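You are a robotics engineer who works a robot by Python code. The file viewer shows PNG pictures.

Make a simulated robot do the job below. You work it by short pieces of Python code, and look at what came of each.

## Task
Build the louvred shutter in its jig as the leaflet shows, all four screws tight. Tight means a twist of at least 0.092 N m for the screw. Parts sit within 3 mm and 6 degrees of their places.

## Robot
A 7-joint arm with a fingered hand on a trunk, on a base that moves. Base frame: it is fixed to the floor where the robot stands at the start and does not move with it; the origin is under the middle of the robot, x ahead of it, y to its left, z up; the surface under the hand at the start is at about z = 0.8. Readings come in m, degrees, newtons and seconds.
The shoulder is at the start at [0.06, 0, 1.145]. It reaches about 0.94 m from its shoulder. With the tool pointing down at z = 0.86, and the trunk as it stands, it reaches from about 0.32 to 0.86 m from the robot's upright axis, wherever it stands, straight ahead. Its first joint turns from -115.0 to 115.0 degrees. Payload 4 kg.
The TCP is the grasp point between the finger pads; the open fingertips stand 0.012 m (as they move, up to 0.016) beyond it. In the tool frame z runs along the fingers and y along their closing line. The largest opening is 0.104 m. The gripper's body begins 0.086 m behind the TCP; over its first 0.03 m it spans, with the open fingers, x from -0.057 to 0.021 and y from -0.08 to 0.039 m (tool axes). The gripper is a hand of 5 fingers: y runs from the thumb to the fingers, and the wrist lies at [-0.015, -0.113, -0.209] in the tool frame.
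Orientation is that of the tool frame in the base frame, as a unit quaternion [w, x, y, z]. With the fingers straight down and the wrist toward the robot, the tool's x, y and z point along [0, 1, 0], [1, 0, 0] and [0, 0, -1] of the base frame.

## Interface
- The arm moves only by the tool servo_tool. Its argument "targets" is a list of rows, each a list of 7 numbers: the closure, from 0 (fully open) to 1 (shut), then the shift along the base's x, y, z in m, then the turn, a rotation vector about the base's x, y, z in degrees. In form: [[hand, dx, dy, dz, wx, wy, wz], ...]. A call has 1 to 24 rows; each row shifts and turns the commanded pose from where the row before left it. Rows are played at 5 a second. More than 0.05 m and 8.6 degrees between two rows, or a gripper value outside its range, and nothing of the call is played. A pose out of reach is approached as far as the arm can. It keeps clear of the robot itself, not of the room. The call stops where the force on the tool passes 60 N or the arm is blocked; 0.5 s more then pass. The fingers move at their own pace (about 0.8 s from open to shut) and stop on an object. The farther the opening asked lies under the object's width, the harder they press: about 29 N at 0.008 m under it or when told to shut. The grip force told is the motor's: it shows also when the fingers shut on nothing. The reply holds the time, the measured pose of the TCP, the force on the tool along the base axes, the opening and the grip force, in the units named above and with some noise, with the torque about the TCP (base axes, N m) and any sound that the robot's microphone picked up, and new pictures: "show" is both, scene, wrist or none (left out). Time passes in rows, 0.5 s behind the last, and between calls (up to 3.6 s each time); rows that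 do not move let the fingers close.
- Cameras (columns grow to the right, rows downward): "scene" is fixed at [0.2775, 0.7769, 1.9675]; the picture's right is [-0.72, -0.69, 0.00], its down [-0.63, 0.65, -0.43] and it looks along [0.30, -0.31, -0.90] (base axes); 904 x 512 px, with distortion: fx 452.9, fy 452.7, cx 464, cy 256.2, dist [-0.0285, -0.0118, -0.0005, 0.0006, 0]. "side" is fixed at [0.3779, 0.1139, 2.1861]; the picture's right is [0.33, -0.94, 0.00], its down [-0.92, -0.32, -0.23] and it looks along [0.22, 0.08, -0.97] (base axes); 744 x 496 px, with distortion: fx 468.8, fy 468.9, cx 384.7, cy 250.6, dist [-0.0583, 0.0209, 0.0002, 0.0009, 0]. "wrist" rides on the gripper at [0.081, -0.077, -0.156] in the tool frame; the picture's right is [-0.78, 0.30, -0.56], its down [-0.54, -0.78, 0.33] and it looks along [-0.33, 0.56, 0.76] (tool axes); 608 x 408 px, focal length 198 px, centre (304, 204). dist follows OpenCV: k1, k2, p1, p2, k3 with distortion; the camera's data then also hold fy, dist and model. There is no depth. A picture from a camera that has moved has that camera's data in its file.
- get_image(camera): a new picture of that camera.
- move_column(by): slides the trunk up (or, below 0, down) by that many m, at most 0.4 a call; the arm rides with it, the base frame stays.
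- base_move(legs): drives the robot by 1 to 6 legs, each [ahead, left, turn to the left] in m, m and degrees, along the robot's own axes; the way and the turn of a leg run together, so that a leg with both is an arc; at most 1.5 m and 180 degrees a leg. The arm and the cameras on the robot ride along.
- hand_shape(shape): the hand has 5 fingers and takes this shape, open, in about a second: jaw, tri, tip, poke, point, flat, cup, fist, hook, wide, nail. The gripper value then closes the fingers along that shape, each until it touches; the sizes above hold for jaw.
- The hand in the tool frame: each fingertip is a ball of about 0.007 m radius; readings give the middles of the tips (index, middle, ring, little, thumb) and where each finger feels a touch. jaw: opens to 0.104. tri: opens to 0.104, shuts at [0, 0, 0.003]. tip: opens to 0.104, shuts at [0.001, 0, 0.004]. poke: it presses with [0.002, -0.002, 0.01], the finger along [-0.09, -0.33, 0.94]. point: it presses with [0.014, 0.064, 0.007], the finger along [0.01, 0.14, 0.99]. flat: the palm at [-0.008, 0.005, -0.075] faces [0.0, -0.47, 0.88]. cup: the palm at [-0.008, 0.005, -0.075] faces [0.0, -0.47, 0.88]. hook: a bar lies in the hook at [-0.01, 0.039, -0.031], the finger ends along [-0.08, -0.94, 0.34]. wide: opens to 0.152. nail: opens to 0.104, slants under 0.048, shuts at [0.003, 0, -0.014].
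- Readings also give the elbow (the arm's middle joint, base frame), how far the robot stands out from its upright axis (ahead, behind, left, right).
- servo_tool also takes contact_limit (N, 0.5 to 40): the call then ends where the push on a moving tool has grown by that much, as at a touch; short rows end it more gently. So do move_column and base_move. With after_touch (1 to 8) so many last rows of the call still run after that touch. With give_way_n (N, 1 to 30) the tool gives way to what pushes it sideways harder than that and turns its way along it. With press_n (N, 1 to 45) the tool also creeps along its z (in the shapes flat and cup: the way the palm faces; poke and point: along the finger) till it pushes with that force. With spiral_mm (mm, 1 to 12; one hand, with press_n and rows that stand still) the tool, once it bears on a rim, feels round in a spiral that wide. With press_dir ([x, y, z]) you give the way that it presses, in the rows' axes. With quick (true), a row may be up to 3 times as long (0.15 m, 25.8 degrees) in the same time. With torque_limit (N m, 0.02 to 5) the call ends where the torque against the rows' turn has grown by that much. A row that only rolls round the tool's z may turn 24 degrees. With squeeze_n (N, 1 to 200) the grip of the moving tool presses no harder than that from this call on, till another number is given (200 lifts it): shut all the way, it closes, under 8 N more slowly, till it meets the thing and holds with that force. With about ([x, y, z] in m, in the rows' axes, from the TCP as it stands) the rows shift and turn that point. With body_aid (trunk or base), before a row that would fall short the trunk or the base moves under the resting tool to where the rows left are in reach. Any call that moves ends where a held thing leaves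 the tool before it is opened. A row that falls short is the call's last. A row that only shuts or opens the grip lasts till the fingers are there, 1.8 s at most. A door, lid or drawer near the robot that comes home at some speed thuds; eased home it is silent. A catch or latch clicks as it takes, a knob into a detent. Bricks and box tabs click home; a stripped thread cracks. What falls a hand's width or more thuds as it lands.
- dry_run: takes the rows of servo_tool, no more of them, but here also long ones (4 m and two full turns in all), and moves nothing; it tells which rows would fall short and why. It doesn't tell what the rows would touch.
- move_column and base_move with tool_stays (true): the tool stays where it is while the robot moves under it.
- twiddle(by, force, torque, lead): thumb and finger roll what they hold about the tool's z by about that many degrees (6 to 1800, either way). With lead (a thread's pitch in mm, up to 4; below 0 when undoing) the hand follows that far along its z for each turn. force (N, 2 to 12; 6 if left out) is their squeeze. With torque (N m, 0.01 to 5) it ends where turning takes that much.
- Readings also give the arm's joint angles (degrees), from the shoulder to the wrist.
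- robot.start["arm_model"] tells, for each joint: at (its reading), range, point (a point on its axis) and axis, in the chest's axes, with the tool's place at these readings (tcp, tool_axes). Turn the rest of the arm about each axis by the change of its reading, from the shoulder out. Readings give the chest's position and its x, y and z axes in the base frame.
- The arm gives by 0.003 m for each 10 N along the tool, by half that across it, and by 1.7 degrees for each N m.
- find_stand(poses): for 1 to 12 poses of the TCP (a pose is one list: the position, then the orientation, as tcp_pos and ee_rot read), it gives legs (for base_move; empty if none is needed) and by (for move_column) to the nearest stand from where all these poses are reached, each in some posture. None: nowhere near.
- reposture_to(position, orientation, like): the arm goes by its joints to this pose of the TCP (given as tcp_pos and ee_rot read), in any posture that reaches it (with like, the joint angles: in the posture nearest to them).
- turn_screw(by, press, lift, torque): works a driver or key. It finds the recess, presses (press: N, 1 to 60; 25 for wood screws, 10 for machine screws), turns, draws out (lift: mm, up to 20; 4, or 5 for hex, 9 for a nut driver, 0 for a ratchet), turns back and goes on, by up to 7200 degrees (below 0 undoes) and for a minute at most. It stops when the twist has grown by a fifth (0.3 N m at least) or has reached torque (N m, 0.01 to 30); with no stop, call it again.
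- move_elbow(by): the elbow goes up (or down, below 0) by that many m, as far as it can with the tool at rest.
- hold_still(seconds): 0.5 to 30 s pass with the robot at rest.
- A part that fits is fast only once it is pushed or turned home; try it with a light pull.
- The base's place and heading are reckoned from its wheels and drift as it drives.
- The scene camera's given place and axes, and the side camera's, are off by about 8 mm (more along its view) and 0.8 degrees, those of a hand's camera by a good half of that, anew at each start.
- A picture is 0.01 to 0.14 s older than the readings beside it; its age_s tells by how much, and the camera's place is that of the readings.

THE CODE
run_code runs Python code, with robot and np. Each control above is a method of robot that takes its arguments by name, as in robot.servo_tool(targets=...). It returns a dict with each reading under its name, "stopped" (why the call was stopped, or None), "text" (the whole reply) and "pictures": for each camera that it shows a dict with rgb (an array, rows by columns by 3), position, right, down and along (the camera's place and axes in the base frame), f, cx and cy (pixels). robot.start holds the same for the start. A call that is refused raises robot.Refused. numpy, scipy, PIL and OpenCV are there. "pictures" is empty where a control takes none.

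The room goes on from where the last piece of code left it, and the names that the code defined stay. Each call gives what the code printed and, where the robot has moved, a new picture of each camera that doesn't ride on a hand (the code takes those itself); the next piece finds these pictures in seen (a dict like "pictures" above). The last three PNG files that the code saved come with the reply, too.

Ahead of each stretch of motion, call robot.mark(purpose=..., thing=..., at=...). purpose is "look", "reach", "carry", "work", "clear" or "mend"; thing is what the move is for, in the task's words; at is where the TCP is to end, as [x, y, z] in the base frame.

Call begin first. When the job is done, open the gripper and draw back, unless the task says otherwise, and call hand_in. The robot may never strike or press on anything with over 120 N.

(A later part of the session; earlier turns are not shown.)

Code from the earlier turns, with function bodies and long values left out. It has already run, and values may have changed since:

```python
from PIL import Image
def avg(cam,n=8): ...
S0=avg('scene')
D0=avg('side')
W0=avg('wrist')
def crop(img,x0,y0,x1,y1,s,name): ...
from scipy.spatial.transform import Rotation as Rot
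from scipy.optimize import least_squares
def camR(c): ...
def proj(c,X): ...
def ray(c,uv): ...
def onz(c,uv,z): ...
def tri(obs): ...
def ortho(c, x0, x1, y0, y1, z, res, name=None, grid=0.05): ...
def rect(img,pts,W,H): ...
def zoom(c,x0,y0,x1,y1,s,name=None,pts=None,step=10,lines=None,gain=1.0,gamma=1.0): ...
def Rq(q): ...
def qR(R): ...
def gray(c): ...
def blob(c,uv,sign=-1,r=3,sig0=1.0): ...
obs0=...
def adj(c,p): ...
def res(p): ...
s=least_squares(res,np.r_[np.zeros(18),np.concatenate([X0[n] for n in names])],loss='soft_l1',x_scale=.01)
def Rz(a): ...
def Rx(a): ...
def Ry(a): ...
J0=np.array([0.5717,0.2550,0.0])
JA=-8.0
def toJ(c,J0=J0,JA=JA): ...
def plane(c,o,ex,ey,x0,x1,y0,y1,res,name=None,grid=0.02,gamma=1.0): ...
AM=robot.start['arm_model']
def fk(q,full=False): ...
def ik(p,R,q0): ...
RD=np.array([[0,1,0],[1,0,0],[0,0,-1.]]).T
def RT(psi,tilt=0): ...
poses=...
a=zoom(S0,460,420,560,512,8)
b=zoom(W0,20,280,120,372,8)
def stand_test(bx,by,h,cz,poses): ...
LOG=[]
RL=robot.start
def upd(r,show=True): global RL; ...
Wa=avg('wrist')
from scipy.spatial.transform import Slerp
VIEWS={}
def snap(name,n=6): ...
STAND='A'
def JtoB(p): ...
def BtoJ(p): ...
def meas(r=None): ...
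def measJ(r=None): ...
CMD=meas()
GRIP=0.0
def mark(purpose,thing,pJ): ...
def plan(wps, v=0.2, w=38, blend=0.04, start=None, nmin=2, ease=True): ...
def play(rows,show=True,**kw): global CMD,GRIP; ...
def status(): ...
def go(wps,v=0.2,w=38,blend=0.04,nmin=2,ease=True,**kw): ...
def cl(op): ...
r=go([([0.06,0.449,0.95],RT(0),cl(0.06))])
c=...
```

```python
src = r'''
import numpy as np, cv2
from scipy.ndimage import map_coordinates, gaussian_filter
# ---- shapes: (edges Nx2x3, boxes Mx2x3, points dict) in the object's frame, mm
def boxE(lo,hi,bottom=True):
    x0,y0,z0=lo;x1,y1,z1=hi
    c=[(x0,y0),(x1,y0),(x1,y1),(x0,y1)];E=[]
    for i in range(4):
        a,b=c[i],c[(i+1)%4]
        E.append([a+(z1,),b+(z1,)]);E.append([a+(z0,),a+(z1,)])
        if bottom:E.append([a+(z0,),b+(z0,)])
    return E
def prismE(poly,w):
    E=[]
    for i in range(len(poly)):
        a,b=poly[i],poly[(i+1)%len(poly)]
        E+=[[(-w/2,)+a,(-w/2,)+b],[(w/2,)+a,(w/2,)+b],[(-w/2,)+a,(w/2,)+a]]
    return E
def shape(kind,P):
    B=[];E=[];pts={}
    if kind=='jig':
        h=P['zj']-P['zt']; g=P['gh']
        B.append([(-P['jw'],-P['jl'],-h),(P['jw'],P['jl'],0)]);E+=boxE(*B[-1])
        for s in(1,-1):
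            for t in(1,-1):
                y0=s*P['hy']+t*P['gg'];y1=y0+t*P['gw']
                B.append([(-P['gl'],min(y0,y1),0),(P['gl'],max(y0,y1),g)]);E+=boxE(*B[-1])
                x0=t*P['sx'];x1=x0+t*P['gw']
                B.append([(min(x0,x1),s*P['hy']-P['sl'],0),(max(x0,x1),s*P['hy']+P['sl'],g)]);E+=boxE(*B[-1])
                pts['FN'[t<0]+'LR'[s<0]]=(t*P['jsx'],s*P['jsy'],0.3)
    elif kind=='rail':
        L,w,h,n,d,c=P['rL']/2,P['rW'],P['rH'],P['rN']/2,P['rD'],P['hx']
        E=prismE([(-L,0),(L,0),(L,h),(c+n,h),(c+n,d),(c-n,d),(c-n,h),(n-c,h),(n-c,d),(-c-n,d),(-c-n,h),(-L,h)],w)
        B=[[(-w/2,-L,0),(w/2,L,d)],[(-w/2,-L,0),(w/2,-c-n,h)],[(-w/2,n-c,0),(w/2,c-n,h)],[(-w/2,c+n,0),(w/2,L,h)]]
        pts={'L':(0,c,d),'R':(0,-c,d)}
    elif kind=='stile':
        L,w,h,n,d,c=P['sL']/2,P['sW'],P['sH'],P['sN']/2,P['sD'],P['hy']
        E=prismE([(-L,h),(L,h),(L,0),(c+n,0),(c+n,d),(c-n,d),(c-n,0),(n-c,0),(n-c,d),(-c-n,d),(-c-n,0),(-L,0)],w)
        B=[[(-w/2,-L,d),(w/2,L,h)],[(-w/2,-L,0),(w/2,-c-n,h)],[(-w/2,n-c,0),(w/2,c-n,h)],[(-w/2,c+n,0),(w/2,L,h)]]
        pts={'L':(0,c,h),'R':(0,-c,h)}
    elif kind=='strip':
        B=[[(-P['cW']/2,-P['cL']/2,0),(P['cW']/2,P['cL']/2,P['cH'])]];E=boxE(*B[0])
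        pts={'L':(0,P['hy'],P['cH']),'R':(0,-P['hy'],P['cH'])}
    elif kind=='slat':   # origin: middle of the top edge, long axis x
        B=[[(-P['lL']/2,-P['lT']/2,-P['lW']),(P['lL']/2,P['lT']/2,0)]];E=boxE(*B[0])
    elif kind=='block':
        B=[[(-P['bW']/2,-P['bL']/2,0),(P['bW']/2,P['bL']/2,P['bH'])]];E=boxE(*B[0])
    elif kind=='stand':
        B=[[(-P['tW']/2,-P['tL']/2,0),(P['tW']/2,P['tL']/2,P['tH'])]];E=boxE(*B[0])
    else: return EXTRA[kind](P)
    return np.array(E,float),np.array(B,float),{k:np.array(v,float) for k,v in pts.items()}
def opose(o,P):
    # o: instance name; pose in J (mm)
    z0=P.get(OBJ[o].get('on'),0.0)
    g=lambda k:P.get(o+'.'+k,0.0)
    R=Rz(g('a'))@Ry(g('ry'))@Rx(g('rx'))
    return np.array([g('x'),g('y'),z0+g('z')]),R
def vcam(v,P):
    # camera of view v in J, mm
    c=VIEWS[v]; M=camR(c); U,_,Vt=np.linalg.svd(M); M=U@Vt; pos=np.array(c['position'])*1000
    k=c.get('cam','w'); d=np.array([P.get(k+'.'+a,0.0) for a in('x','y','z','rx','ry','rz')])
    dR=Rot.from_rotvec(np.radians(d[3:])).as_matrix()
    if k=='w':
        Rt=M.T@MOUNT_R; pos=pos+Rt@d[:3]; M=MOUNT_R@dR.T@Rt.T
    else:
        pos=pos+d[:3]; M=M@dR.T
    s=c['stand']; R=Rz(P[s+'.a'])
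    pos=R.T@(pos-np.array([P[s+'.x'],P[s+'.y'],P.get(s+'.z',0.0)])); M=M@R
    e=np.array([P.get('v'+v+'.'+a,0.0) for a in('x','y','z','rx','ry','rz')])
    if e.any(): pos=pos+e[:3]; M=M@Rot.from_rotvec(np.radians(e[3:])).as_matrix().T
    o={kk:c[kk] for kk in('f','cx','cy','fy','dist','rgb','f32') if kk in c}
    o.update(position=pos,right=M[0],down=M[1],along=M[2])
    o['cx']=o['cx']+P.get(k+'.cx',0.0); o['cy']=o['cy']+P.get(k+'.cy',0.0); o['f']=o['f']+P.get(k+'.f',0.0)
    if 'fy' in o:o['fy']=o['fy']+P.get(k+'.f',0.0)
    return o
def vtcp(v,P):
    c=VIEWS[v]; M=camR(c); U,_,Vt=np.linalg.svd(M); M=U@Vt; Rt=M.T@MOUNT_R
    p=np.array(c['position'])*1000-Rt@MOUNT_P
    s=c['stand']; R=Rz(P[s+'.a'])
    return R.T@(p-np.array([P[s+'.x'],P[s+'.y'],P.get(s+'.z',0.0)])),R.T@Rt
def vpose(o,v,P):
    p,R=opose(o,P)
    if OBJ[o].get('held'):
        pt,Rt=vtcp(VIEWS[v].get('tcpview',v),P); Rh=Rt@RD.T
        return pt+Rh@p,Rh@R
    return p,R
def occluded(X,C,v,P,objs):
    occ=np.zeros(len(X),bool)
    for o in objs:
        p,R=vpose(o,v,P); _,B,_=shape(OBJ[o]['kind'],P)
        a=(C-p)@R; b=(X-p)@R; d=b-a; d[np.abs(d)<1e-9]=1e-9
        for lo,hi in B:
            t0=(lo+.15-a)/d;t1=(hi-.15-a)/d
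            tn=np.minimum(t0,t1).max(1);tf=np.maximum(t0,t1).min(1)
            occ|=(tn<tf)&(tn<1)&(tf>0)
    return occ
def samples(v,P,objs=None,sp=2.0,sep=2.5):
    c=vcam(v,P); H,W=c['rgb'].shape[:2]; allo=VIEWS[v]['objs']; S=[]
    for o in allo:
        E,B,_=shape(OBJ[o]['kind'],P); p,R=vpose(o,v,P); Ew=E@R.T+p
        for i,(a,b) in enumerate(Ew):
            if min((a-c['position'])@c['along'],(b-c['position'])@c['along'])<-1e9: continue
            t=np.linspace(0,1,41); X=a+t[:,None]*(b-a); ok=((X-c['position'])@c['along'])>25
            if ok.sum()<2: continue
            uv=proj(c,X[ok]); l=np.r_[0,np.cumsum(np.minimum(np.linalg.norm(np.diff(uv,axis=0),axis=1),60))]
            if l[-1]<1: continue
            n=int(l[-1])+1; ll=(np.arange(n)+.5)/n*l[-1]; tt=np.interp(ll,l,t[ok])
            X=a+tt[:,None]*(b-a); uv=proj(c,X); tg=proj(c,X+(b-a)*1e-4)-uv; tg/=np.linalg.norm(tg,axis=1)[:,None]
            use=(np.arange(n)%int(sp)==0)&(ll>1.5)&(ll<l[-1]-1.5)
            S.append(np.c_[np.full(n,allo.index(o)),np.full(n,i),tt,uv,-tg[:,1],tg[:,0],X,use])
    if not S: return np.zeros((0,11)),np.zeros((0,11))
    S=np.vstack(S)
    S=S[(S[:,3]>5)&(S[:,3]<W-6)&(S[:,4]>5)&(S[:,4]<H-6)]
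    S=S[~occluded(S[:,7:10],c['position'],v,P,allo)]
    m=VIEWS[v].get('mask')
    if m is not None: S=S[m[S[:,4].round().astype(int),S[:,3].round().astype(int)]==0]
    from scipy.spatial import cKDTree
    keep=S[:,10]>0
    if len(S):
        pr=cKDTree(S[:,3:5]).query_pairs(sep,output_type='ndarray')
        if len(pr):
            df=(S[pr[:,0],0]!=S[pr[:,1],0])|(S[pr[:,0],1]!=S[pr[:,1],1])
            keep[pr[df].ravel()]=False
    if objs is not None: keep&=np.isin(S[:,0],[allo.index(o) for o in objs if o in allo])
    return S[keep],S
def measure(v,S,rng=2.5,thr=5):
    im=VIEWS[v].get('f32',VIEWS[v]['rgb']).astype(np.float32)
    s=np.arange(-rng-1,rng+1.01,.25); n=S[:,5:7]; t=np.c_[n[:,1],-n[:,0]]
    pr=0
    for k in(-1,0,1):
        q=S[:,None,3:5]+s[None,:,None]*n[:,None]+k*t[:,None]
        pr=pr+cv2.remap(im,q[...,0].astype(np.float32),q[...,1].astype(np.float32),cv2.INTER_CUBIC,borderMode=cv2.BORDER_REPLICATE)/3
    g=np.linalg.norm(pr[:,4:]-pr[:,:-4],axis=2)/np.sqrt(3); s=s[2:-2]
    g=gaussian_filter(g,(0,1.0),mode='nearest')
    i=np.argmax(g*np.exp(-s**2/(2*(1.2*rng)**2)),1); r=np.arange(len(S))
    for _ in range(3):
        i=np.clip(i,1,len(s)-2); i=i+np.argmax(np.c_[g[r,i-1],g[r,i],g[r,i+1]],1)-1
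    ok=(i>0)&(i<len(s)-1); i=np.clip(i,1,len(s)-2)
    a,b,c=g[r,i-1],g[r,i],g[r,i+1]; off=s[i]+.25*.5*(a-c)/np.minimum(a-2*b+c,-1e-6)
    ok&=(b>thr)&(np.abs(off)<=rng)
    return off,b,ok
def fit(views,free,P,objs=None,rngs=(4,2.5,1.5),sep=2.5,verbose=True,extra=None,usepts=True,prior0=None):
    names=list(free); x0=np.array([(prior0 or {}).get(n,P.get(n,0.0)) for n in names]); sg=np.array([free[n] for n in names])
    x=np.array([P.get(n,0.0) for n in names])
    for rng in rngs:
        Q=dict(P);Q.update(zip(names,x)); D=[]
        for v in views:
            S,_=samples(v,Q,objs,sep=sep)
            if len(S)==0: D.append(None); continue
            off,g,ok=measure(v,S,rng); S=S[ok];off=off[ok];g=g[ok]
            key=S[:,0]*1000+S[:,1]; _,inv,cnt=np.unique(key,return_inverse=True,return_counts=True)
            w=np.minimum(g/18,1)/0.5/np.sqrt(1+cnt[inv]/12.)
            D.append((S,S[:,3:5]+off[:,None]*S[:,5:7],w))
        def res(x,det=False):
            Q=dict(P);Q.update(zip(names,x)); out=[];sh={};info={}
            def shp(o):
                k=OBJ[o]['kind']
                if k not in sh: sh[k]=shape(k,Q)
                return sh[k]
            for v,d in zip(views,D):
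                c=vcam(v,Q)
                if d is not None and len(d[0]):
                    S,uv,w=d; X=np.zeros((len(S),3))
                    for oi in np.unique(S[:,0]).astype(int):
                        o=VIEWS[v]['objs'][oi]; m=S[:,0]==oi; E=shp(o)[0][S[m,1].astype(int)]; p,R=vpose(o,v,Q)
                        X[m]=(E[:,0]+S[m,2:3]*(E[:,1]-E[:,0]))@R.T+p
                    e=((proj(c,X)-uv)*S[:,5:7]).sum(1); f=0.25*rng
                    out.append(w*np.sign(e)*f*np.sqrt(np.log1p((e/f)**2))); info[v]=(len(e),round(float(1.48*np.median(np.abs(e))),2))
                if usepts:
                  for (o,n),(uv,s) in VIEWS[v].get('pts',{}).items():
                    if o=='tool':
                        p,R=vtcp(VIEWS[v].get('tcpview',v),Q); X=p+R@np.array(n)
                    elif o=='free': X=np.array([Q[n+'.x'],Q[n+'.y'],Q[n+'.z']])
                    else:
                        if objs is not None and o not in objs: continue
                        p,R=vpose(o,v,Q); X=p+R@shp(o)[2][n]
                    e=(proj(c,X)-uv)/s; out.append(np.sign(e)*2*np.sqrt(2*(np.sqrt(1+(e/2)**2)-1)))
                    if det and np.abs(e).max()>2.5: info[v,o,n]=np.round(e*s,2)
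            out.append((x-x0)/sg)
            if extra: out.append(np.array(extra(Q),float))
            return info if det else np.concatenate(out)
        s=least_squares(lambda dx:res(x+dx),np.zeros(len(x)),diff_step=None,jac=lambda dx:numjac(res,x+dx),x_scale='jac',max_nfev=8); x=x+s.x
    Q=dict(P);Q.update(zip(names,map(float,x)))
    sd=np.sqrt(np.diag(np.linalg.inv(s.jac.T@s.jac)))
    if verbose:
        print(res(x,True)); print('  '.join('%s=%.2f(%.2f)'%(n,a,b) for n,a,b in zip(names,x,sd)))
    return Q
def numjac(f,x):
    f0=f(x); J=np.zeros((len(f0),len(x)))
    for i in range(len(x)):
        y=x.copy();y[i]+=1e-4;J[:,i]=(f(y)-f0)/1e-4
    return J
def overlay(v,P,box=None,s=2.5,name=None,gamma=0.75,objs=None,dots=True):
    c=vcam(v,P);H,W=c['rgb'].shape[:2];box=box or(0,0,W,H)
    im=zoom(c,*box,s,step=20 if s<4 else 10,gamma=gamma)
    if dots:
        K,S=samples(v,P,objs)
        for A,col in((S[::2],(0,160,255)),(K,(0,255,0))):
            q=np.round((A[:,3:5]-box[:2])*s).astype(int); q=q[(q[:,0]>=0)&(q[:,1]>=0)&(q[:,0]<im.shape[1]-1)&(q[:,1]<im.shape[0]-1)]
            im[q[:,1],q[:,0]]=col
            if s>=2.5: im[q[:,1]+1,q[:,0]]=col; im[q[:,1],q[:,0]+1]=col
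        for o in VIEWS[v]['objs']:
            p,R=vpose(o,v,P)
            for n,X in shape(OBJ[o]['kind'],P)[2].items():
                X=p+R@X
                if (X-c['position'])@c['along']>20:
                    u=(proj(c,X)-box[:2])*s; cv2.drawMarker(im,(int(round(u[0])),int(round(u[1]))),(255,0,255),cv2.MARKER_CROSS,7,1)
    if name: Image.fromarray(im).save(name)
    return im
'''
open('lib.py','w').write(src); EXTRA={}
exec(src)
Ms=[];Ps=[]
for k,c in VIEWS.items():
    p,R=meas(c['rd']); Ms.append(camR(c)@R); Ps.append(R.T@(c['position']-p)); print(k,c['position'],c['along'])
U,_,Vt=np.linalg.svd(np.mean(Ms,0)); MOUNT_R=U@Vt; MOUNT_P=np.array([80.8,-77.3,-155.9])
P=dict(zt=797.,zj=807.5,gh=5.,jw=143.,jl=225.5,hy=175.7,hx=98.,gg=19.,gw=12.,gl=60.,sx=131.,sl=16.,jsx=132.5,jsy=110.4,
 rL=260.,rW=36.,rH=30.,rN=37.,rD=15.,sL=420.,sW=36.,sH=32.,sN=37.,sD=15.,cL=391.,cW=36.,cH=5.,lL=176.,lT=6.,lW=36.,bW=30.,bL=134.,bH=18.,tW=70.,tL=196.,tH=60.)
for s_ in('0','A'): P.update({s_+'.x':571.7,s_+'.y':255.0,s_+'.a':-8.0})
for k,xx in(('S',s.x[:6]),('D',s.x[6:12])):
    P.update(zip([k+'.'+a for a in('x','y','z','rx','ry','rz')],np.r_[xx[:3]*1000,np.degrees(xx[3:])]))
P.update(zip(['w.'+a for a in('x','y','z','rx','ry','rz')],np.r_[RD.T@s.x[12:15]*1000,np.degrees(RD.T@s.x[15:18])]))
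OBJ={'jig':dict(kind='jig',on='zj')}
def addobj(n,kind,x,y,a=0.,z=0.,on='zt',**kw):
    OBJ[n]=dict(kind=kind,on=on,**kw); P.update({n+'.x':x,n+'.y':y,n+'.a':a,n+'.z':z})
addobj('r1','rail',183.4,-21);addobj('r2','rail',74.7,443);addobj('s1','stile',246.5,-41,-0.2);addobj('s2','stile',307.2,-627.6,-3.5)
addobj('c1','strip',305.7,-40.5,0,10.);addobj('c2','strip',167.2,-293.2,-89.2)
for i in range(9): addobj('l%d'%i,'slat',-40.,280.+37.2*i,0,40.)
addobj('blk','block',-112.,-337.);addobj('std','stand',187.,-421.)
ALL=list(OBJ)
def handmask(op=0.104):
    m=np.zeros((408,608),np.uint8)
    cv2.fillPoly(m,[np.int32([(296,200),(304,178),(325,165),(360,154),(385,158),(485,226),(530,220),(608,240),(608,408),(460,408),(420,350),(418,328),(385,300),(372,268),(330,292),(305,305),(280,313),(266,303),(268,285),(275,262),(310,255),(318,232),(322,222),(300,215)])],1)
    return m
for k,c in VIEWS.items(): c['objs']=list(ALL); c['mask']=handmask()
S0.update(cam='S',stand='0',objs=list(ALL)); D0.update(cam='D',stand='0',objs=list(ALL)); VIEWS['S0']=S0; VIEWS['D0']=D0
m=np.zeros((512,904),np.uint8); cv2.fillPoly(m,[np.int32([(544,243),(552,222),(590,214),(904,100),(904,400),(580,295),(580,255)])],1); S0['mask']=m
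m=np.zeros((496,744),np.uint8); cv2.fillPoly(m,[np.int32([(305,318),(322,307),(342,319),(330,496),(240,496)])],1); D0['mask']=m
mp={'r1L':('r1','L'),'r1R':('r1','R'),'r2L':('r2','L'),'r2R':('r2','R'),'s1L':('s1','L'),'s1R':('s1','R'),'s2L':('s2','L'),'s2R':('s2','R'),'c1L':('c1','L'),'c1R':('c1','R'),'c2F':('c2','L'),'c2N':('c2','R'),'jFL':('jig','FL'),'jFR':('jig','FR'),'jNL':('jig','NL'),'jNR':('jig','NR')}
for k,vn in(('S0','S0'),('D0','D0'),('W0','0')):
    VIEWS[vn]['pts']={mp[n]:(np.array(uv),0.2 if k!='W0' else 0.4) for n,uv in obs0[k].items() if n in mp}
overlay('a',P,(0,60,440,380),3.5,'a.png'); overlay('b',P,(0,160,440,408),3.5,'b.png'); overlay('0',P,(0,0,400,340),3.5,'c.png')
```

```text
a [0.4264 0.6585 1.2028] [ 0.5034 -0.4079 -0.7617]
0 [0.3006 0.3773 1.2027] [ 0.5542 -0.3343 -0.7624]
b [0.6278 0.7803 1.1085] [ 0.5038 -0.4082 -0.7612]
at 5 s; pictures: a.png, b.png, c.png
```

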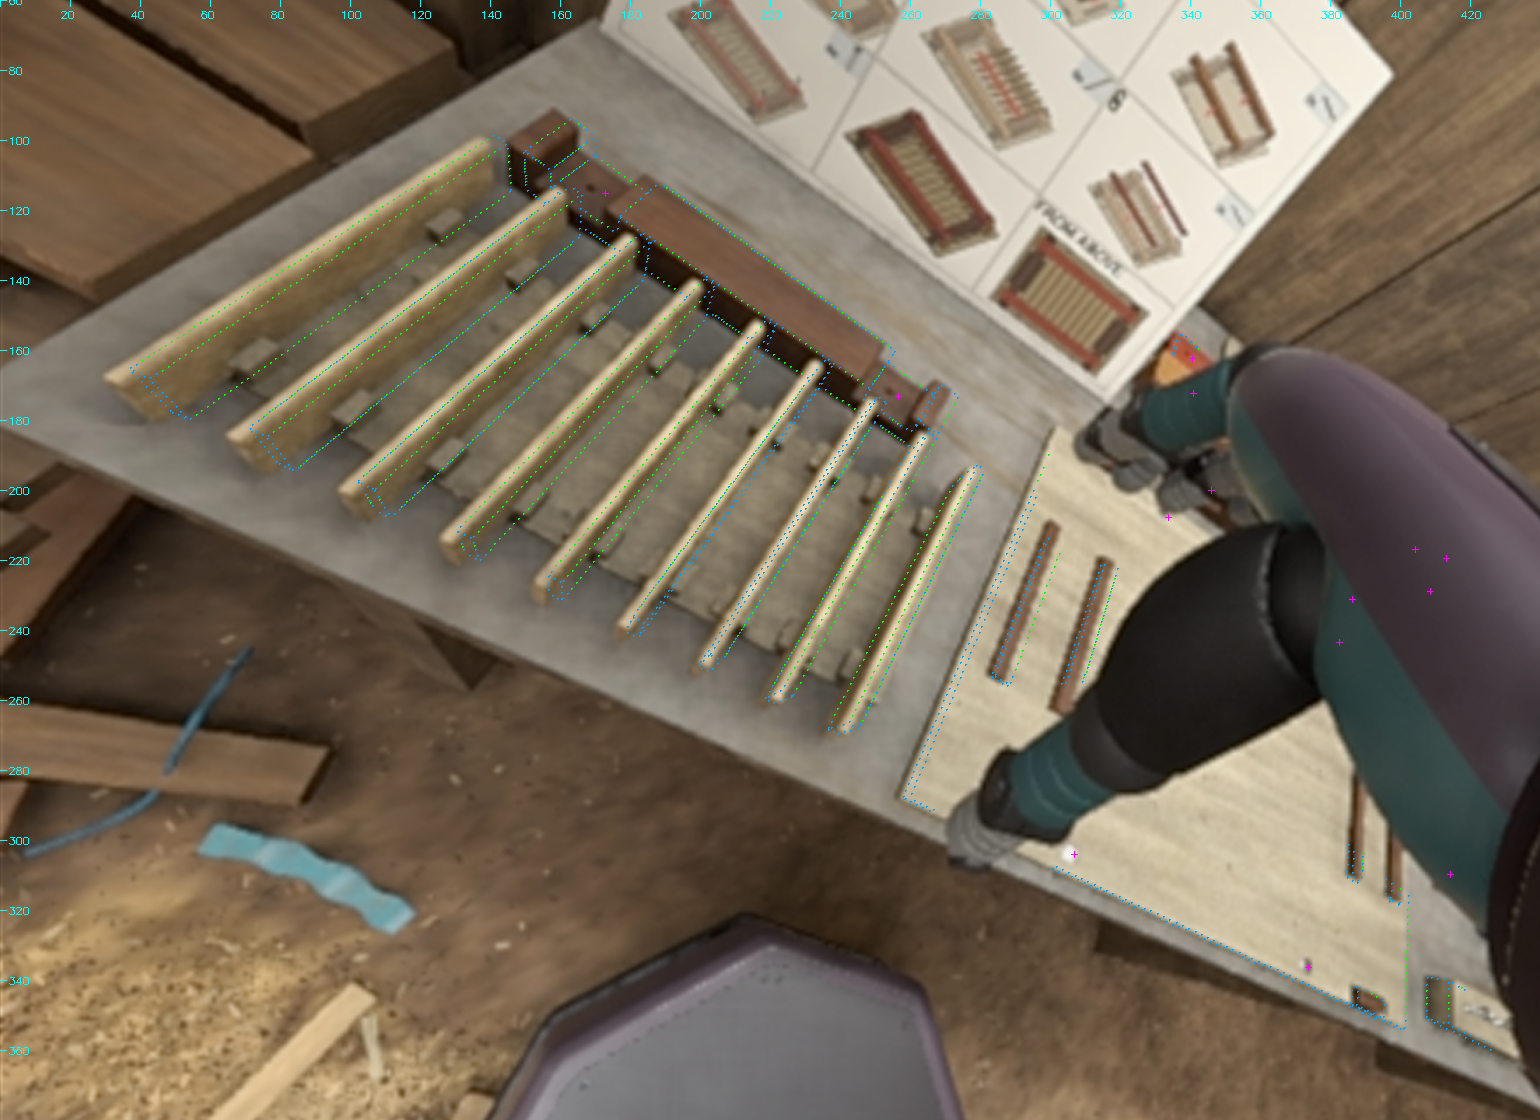

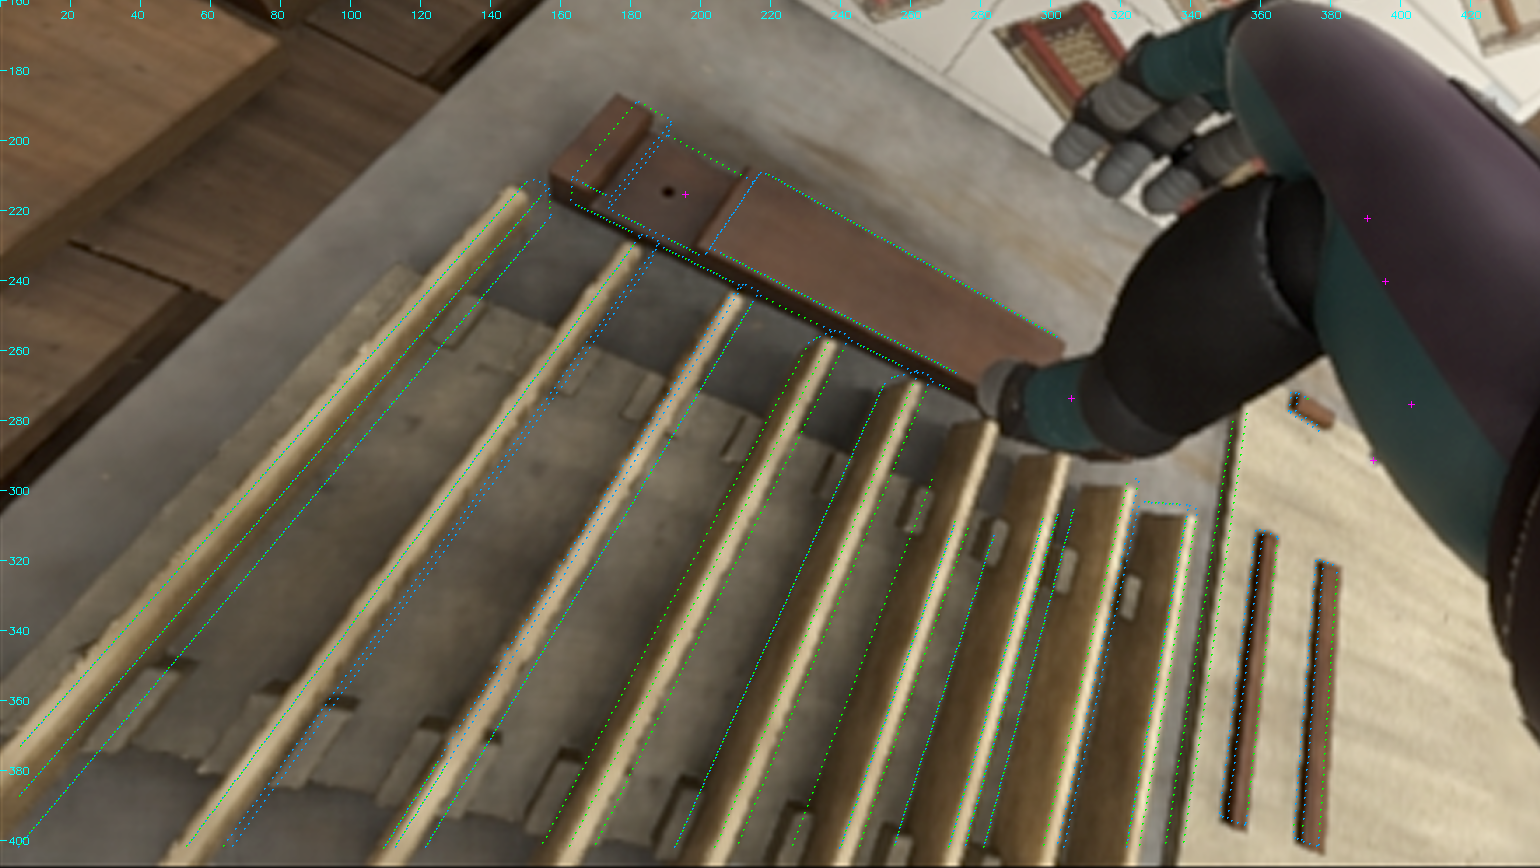

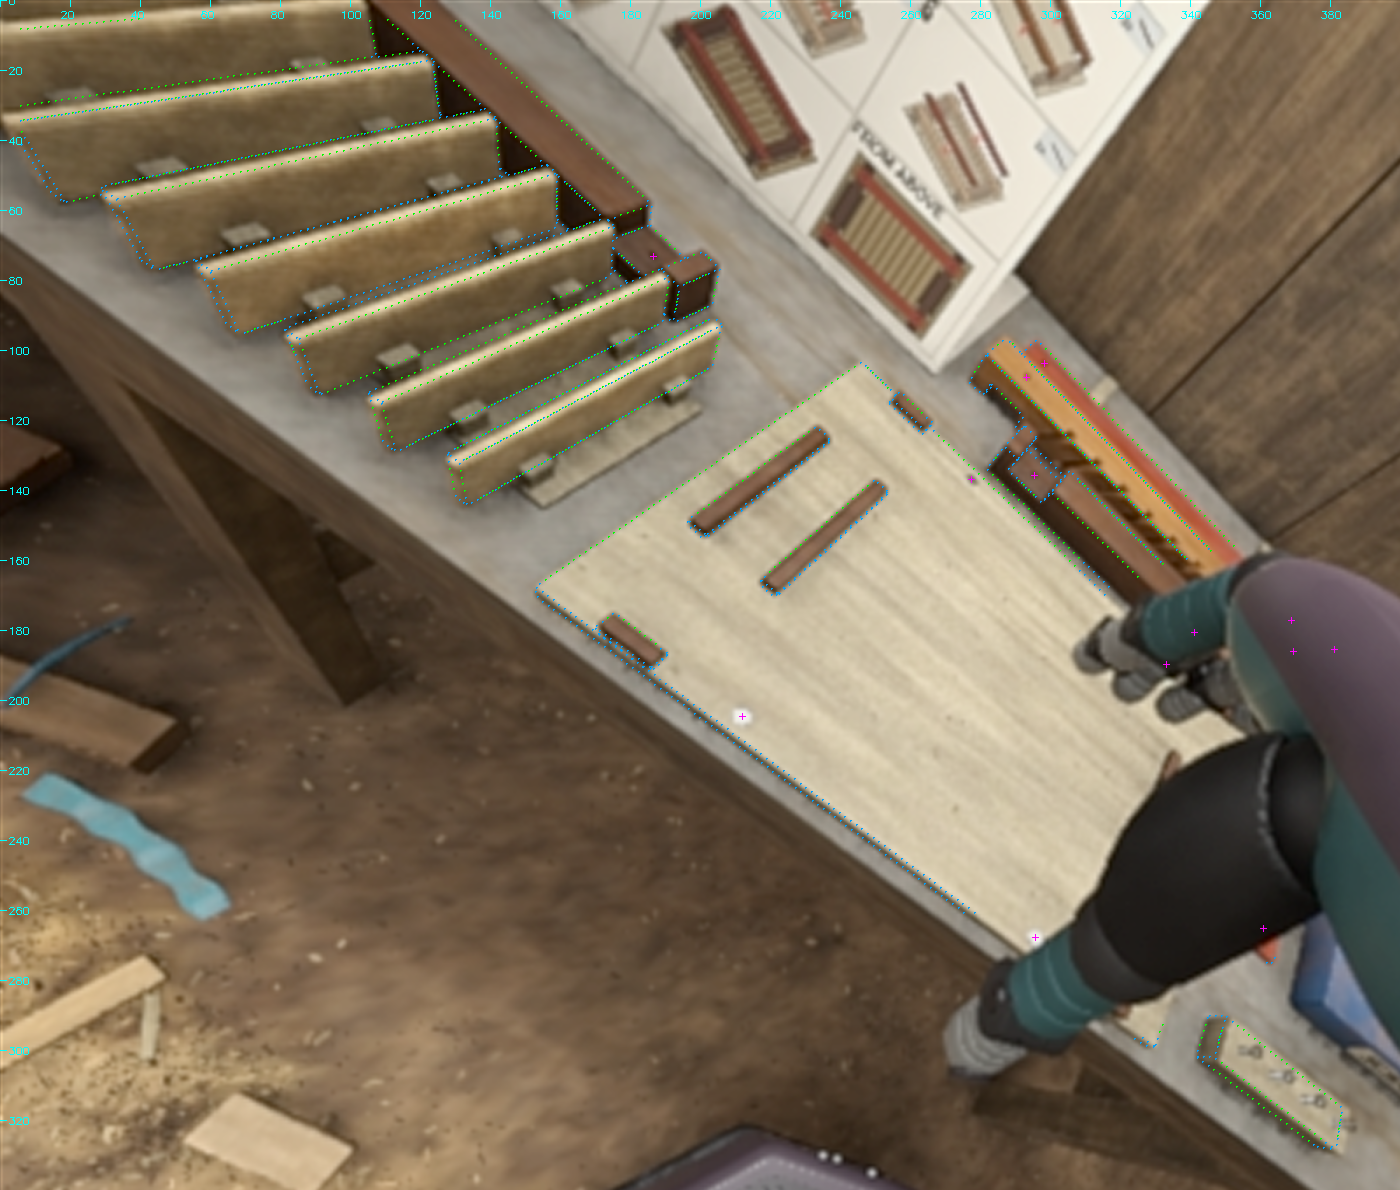

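```python
def addpt(v,o,n,uv,sign=-1,r=3,s=0.25,refine=True):
    b=blob(VIEWS[v],np.array(uv,float),sign,r) if refine else np.array(uv,float)
    VIEWS[v].setdefault('pts',{})[(o,n)]=(b,s); return b
print(addpt('a','r2','L',(168.7,113.4),-1,2),addpt('a','r2','R',(253.8,171.6),-1,2,0.4),addpt('a','jig','NL',(305.2,303.8),1,3,0.3),addpt('a','jig','NR',(373,335.5),1,2,0.6,False),addpt('b','r2','L',(190.9,214.6),-1,4))
ft=RL['fingertips']
for i,uv in((0,(306.3,201.5)),(1,(319,209.3)),(2,(333,215.5))): addpt('b','tool',tuple(np.array(ft[i])*1000),uv,s=0.8,refine=False)
ft=robot.start['fingertips']
for i,uv in((0,(311.5,187.5)),(1,(323,195)),(2,(336,201))): addpt('0','tool',tuple(np.array(ft[i])*1000),uv,s=0.8,refine=False)
S0['tcpview']='0'
for i,uv in((0,(549.5,243.5)),(4,(592.3,276))): addpt('S0','tool',tuple(np.array(ft[i])*1000),uv,s=1.2,refine=False)
def F(pre,keys,s): return {(pre+'.' if pre else '')+k:s for k in keys.split()}
CAMF={**F('w','x y z',4),**F('w','rx ry rz',.5),**F('S','x y z',10),**F('S','rx ry rz',1),**F('D','x y z',10),**F('D','rx ry rz',1)}
PRI={k:0.0 for k in CAMF}
fr={**CAMF,**F('A','x y',20),'A.a':2,**F('0','x y',20),'0.a':2,**F('','zt zj hx hy jsx jsy',5)}
for o in('r1','r2','s1','s2','c1','c2'): fr.update(F(o,'x y a',5))
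fr.update({'c1.z':5,'sH':3,'cH':2,'rD':2})
vs=['S0','D0','0','a','b']
P=fit(vs,fr,P,objs=['jig','r1','r2','s1','s2','c1','c2'],rngs=(0.3,),prior0=PRI)
fr.update(F('','gh jw jl gg gw gl sx sl rL rW rH rN sL sW sN sD cL cW',3))
P=fit(vs,fr,P,objs=['jig','r1','r2','s1','s2','c1','c2'],rngs=(2,1.5),sep=2.0,prior0=PRI)
overlay('a',P,(0,60,440,380),3.5,'a.png'); overlay('b',P,(0,160,440,408),3.5,'b.png'); overlay('D0',P,(160,160,500,400),4.5,'c.png')
```

```text
[168.58269885 113.64759084] [253.90870501 171.77550359] [305.35124257 303.9473979 ] [373.  335.5] [190.88607406 214.74093684]
{'S0': (510, 0.21), 'D0': (592, 0.15), '0': (205, 0.19), 'a': (73, 1.21), 'b': (56, 1.44)}
w.x=-2.03(1.02)  w.y=-5.92(1.39)  w.z=0.17(1.64)  w.rx=0.07(0.13)  w.ry=-0.06(0.13)  w.rz=0.34(0.13)  S.x=5.44(3.56)  S.y=0.03(2.24)  S.z=0.67(2.76)  S.rx=-0.07(0.09)  S.ry=1.35(0.16)  S.rz=-0.68(0.17)  D.x=6.01(6.20)  D.y=-4.26(2.99)  D.z=-4.20(2.72)  D.rx=0.30(0.12)  D.ry=-0.29(0.26)  D.rz=-0.24(0.17)  A.x=568.36(1.56)  A.y=261.48(1.44)  A.a=-7.93(0.15)  0.x=568.74(1.44)  0.y=255.09(1.16)  0.a=-8.27(0.17)  zt=798.14(1.94)  zj=808.69(1.71)  hx=97.86(0.23)  hy=175.81(0.29)  jsx=132.49(0.25)  jsy=110.29(0.25)  r1.x=183.53(0.51)  r1.y=-21.09(0.41)  r1.a=-0.04(0.19)  r2.x=74.86(0.64)  r2.y=443.43(0.66)  r2.a=0.00(0.16)  s1.x=246.63(0.54)  s1.y=-41.04(0.44)  s1.a=-0.23(0.11)  s2.x=307.45(0.94)  s2.y=-628.07(1.16)  s2.a=-3.50(0.12)  c1.x=305.50(0.70)  c1.y=-40.32(0.49)  c1.a=-0.11(0.13)  c2.x=167.25(0.62)  c2.y=-293.30(0.64)  c2.a=-89.20(0.12)  c1.z=10.53(1.26)  sH=32.84(0.85)  cH=4.86(1.12)  rD=15.08(0.86)
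{'S0': (858, 0.12), 'D0': (888, 0.16), '0': (479, 0.18), 'a': (240, 0.11), 'b': (375, 0.14)}
w.x=-2.63(0.95)  w.y=-5.89(1.32)  w.z=0.08(1.57)  w.rx=0.02(0.08)  w.ry=0.15(0.06)  w.rz=0.38(0.07)  S.x=4.76(2.87)  S.y=-0.43(1.92)  S.z=-2.02(2.32)  S.rx=-0.07(0.08)  S.ry=1.26(0.13)  S.rz=-0.78(0.11)  D.x=3.55(5.34)  D.y=-2.03(2.37)  D.z=-7.75(2.67)  D.rx=0.29(0.09)  D.ry=-0.37(0.22)  D.rz=-0.36(0.10)  A.x=567.81(1.33)  A.y=263.84(1.29)  A.a=-8.01(0.09)  0.x=567.85(1.37)  0.y=256.09(1.03)  0.a=-8.36(0.11)  zt=799.61(1.63)  zj=810.02(1.62)  hx=97.52(0.18)  hy=175.16(0.27)  jsx=132.01(0.25)  jsy=109.90(0.25)  r1.x=182.97(0.36)  r1.y=-20.96(0.32)  r1.a=-0.02(0.13)  r2.x=74.62(0.40)  r2.y=441.75(0.53)  r2.a=-0.11(0.09)  s1.x=245.48(0.44)  s1.y=-40.76(0.36)  s1.a=-0.29(0.09)  s2.x=305.94(0.82)  s2.y=-625.59(1.09)  s2.a=-3.52(0.10)  c1.x=304.67(0.63)  c1.y=-40.35(0.42)  c1.a=-0.13(0.11)  c2.x=166.56(0.57)  c2.y=-292.36(0.59)  c2.a=-89.25(0.11)  c1.z=10.01(1.04)  sH=33.76(0.52)  cH=5.43(0.86)  rD=15.23(0.40)  gh=7.75(0.52)  jw=142.96(0.32)  jl=224.59(0.32)  gg=19.31(0.31)  gw=11.32(0.53)  gl=60.19(0.40)  sx=131.28(0.39)  sl=15.69(0.62)  rL=260.20(0.47)  rW=36.25(0.19)  rH=33.14(0.36)  rN=38.39(0.42)  sL=420.04(0.92)  sW=35.64(0.39)  sN=37.00(3.00)  sD=15.90(1.02)  cL=389.98(1.19)  cW=34.24(0.73)
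at 5 s; pictures: a.png, b.png, c.png
```

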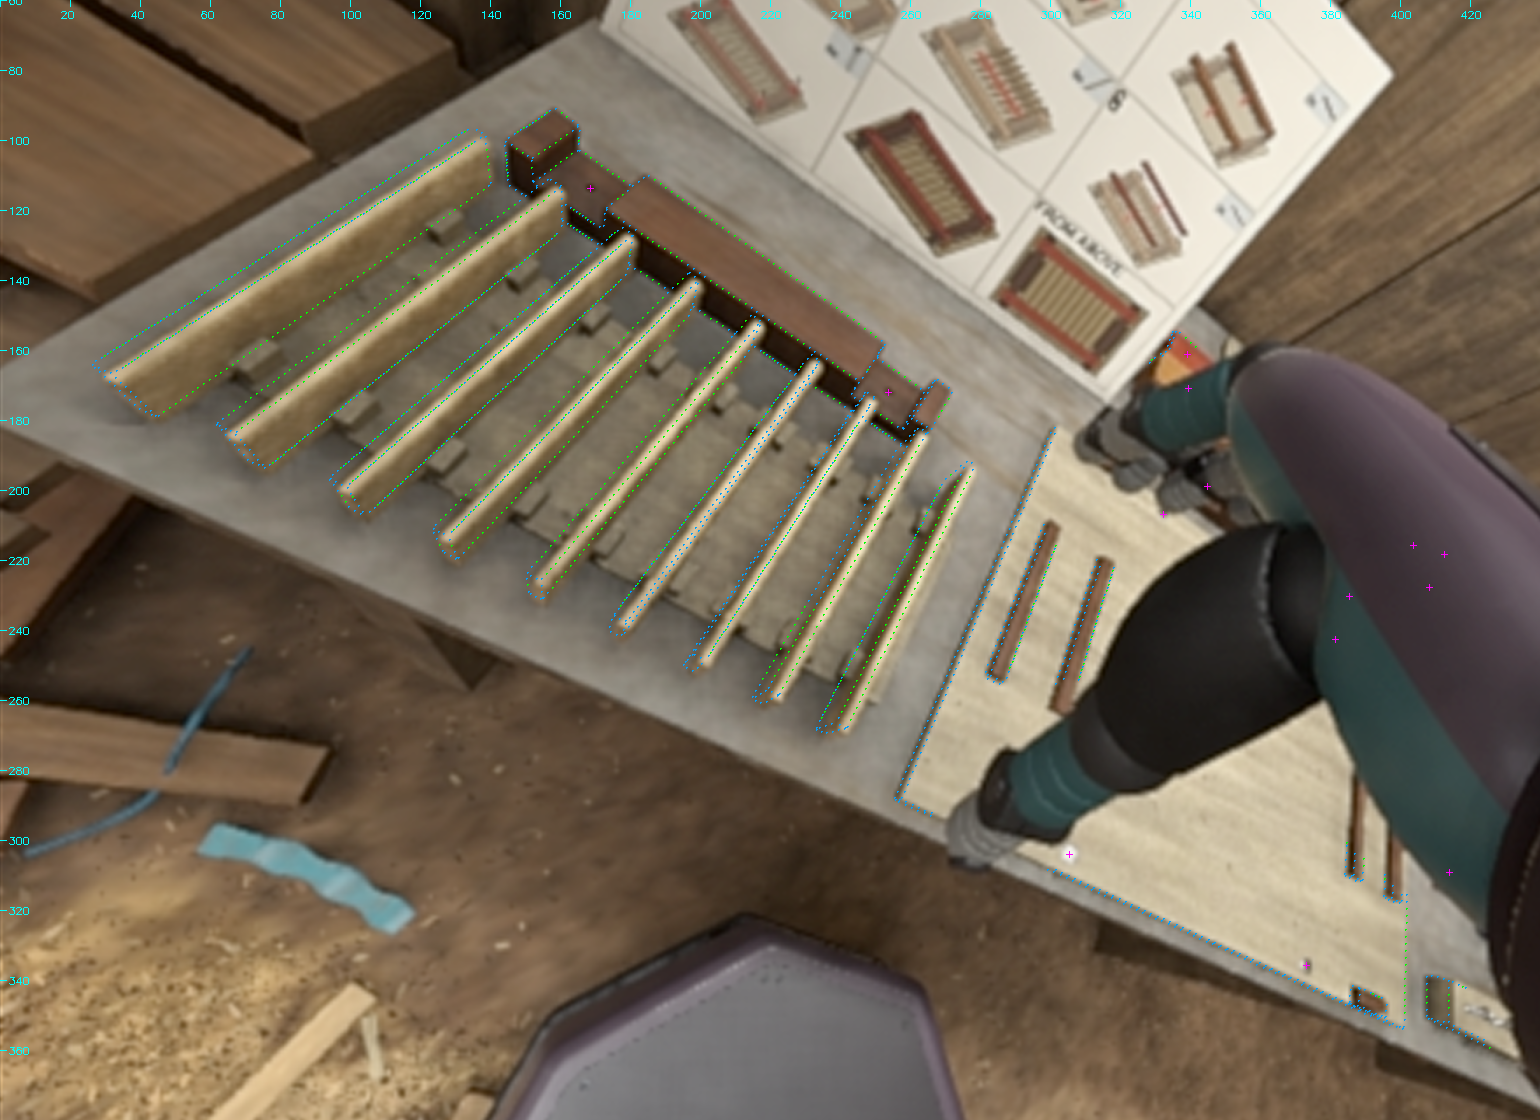

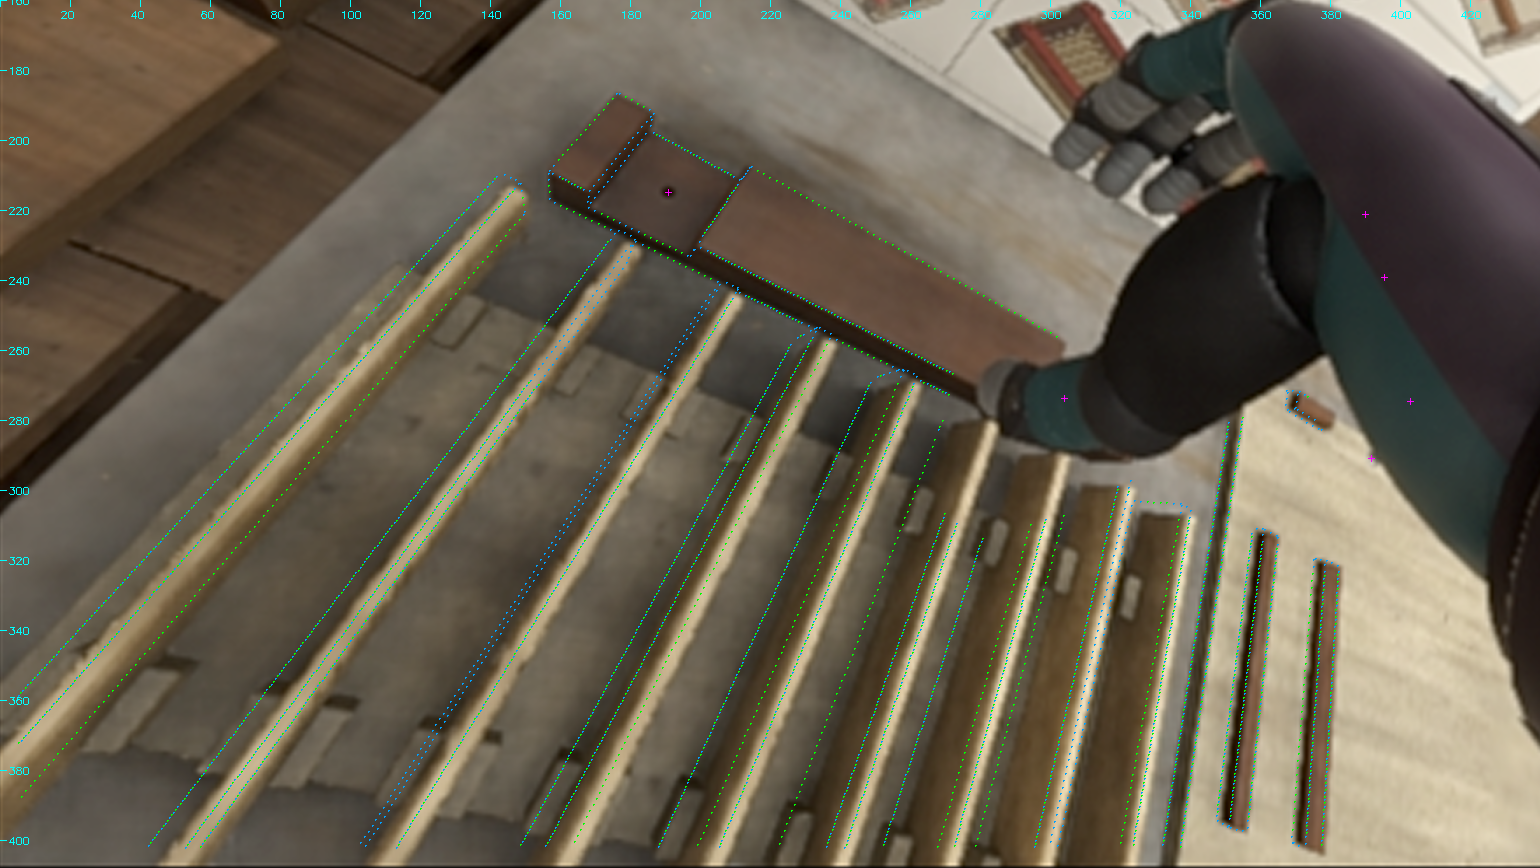

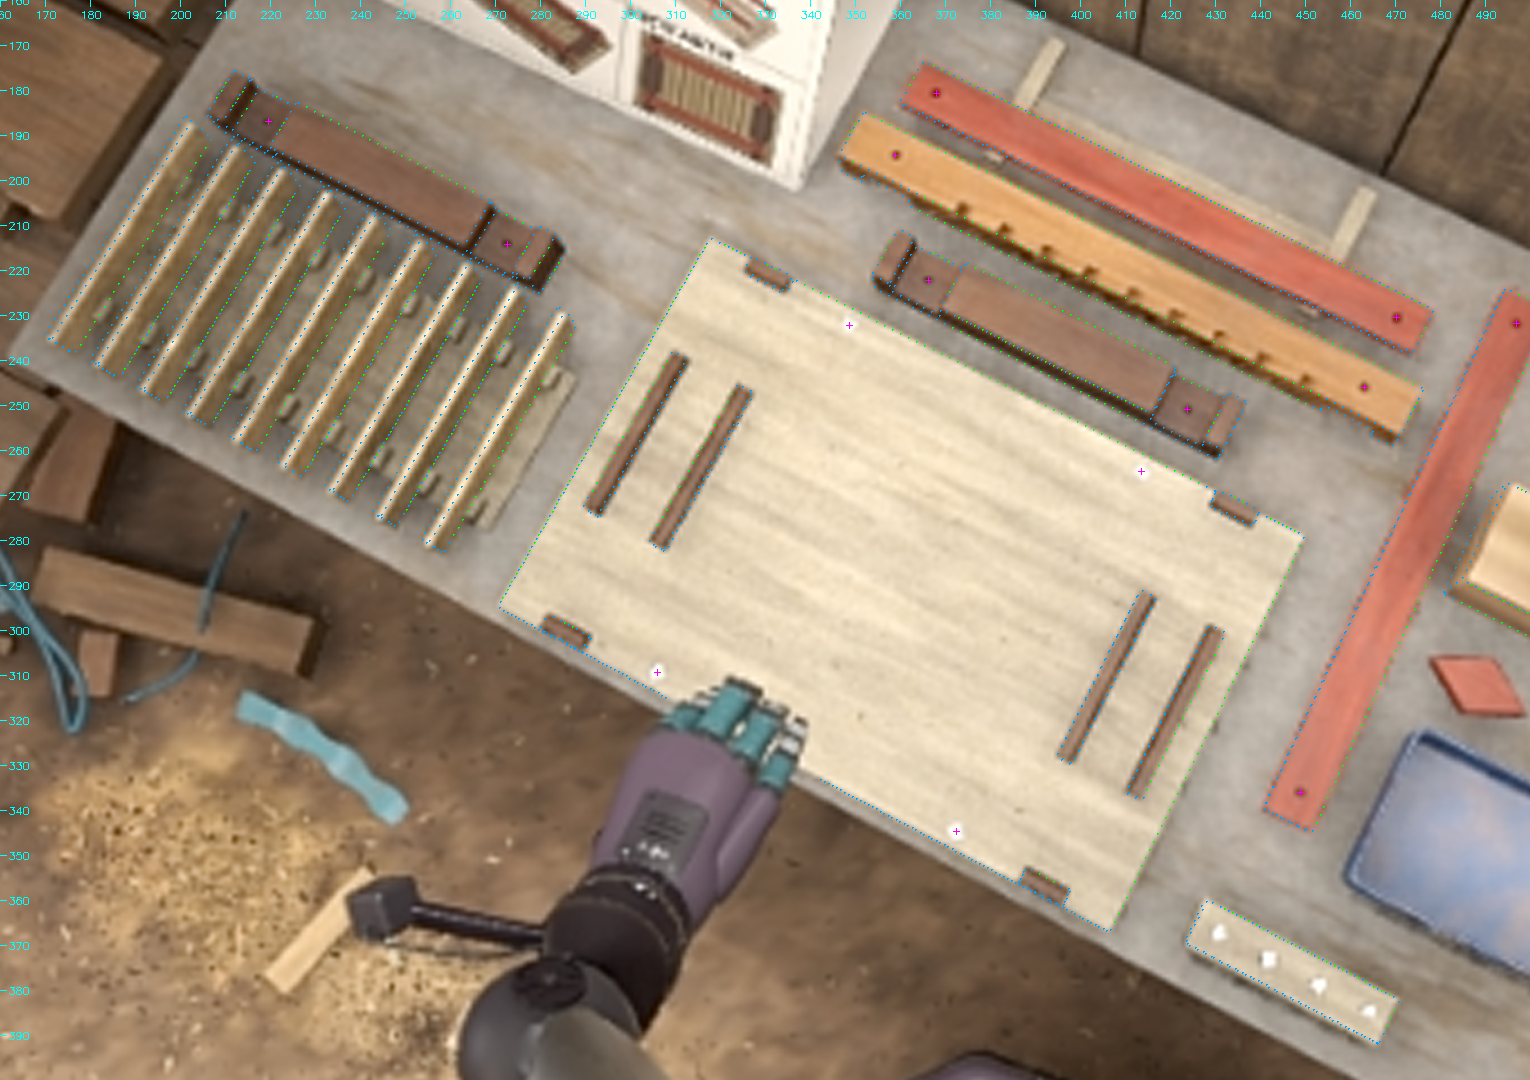

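```python
SL=['l%d'%i for i in range(9)]
for i in range(9): P['l%d.x'%i]=-42.;P['l%d.y'%i]=278.+37.1*i;P['l%d.z'%i]=39.
fr={'lL':3,'lW':3,'lT':1}
for o in SL: fr.update({**F(o,'x y z',3),o+'.a':1,o+'.rx':3})
P=fit(vs,fr,P,objs=SL,rngs=(2.5,1.5),sep=1.5)
def setstand(s_):
    global J0,JA,STAND
    STAND=s_; J0=np.array([P[s_+'.x'],P[s_+'.y'],P.get(s_+'.z',0.0)])/1000; JA=P[s_+'.a']
setstand('A')
def tcpB():
    c=robot.get_image(camera='wrist')['pictures']['wrist']; M=camR(c); U,_,Vt=np.linalg.svd(M); Rt=(U@Vt).T@MOUNT_R
    return np.array(c['position'])-Rt@MOUNT_P/1000,Rt
def status():
    pm,Rm=tcpB(); p,R=BtoJ(pm),Rz(JA).T@Rm
    print('   J',np.round(p*1000,1),'rot(z,y,x)',np.round(Rot.from_matrix(R@RD.T).as_euler('zyx',degrees=True),2),'true-cmd',np.round(Rz(JA).T@(pm-CMD[0])*1000,1),np.round(Rz(JA).T@np.degrees(Rot.from_matrix(Rm@CMD[1].T).as_rotvec()),2))
    if 'tcp_pos' in RL: CALIB.append((np.array(RL['tcp_pos']),Rq(RL['ee_rot']),pm+Rm@MOUNT_P/1000,MOUNT_R@Rm.T))
CALIB=[]
def sync():
    global CMD
    CMD=tcpB()
status()
overlay('a',P,(20,80,300,290),5,'a.png'); overlay('b',P,(0,160,440,408),3.5,'b.png')
```

```text
{'S0': (407, 0.37), 'D0': (338, 0.26), '0': (812, 0.24), 'a': (992, 0.2), 'b': (1387, 0.25)}
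lL=176.27(0.34)  lW=35.05(0.30)  lT=4.66(0.07)  l0.x=-43.45(0.47)  l0.y=277.53(0.19)  l0.z=38.10(0.41)  l0.a=0.06(0.17)  l0.rx=-0.75(0.60)  l1.x=-41.87(0.45)  l1.y=313.97(0.14)  l1.z=40.37(0.26)  l1.a=-0.15(0.14)  l1.rx=-0.60(0.56)  l2.x=-41.90(0.47)  l2.y=350.83(0.12)  l2.z=40.57(0.19)  l2.a=-0.12(0.15)  l2.rx=-0.31(0.49)  l3.x=-41.48(0.51)  l3.y=387.98(0.12)  l3.z=40.67(0.22)  l3.a=-0.01(0.16)  l3.rx=0.44(0.67)  l4.x=-42.09(0.41)  l4.y=425.00(0.10)  l4.z=40.37(0.19)  l4.a=-0.08(0.12)  l4.rx=-0.43(0.54)  l5.x=-41.93(0.34)  l5.y=462.07(0.10)  l5.z=40.28(0.19)  l5.a=-0.05(0.11)  l5.rx=-0.18(0.45)  l6.x=-41.61(0.53)  l6.y=499.28(0.11)  l6.z=40.06(0.22)  l6.a=-0.00(0.12)  l6.rx=-0.06(0.57)  l7.x=-42.15(0.54)  l7.y=536.60(0.18)  l7.z=39.23(0.57)  l7.a=-0.01(0.14)  l7.rx=-0.28(0.80)  l8.x=-42.01(0.33)  l8.y=574.32(0.19)  l8.z=37.95(0.52)  l8.a=-0.17(0.11)  l8.rx=-0.41(0.49)
   J [ 64.5 439.1 952.4] rot(z,y,x) [-0.32 -0.08  0.22] true-cmd [-0.5 -1.6  2.4] [ 0.22 -0.08 -0.32]
at 5 s; pictures: a.png, b.png
```

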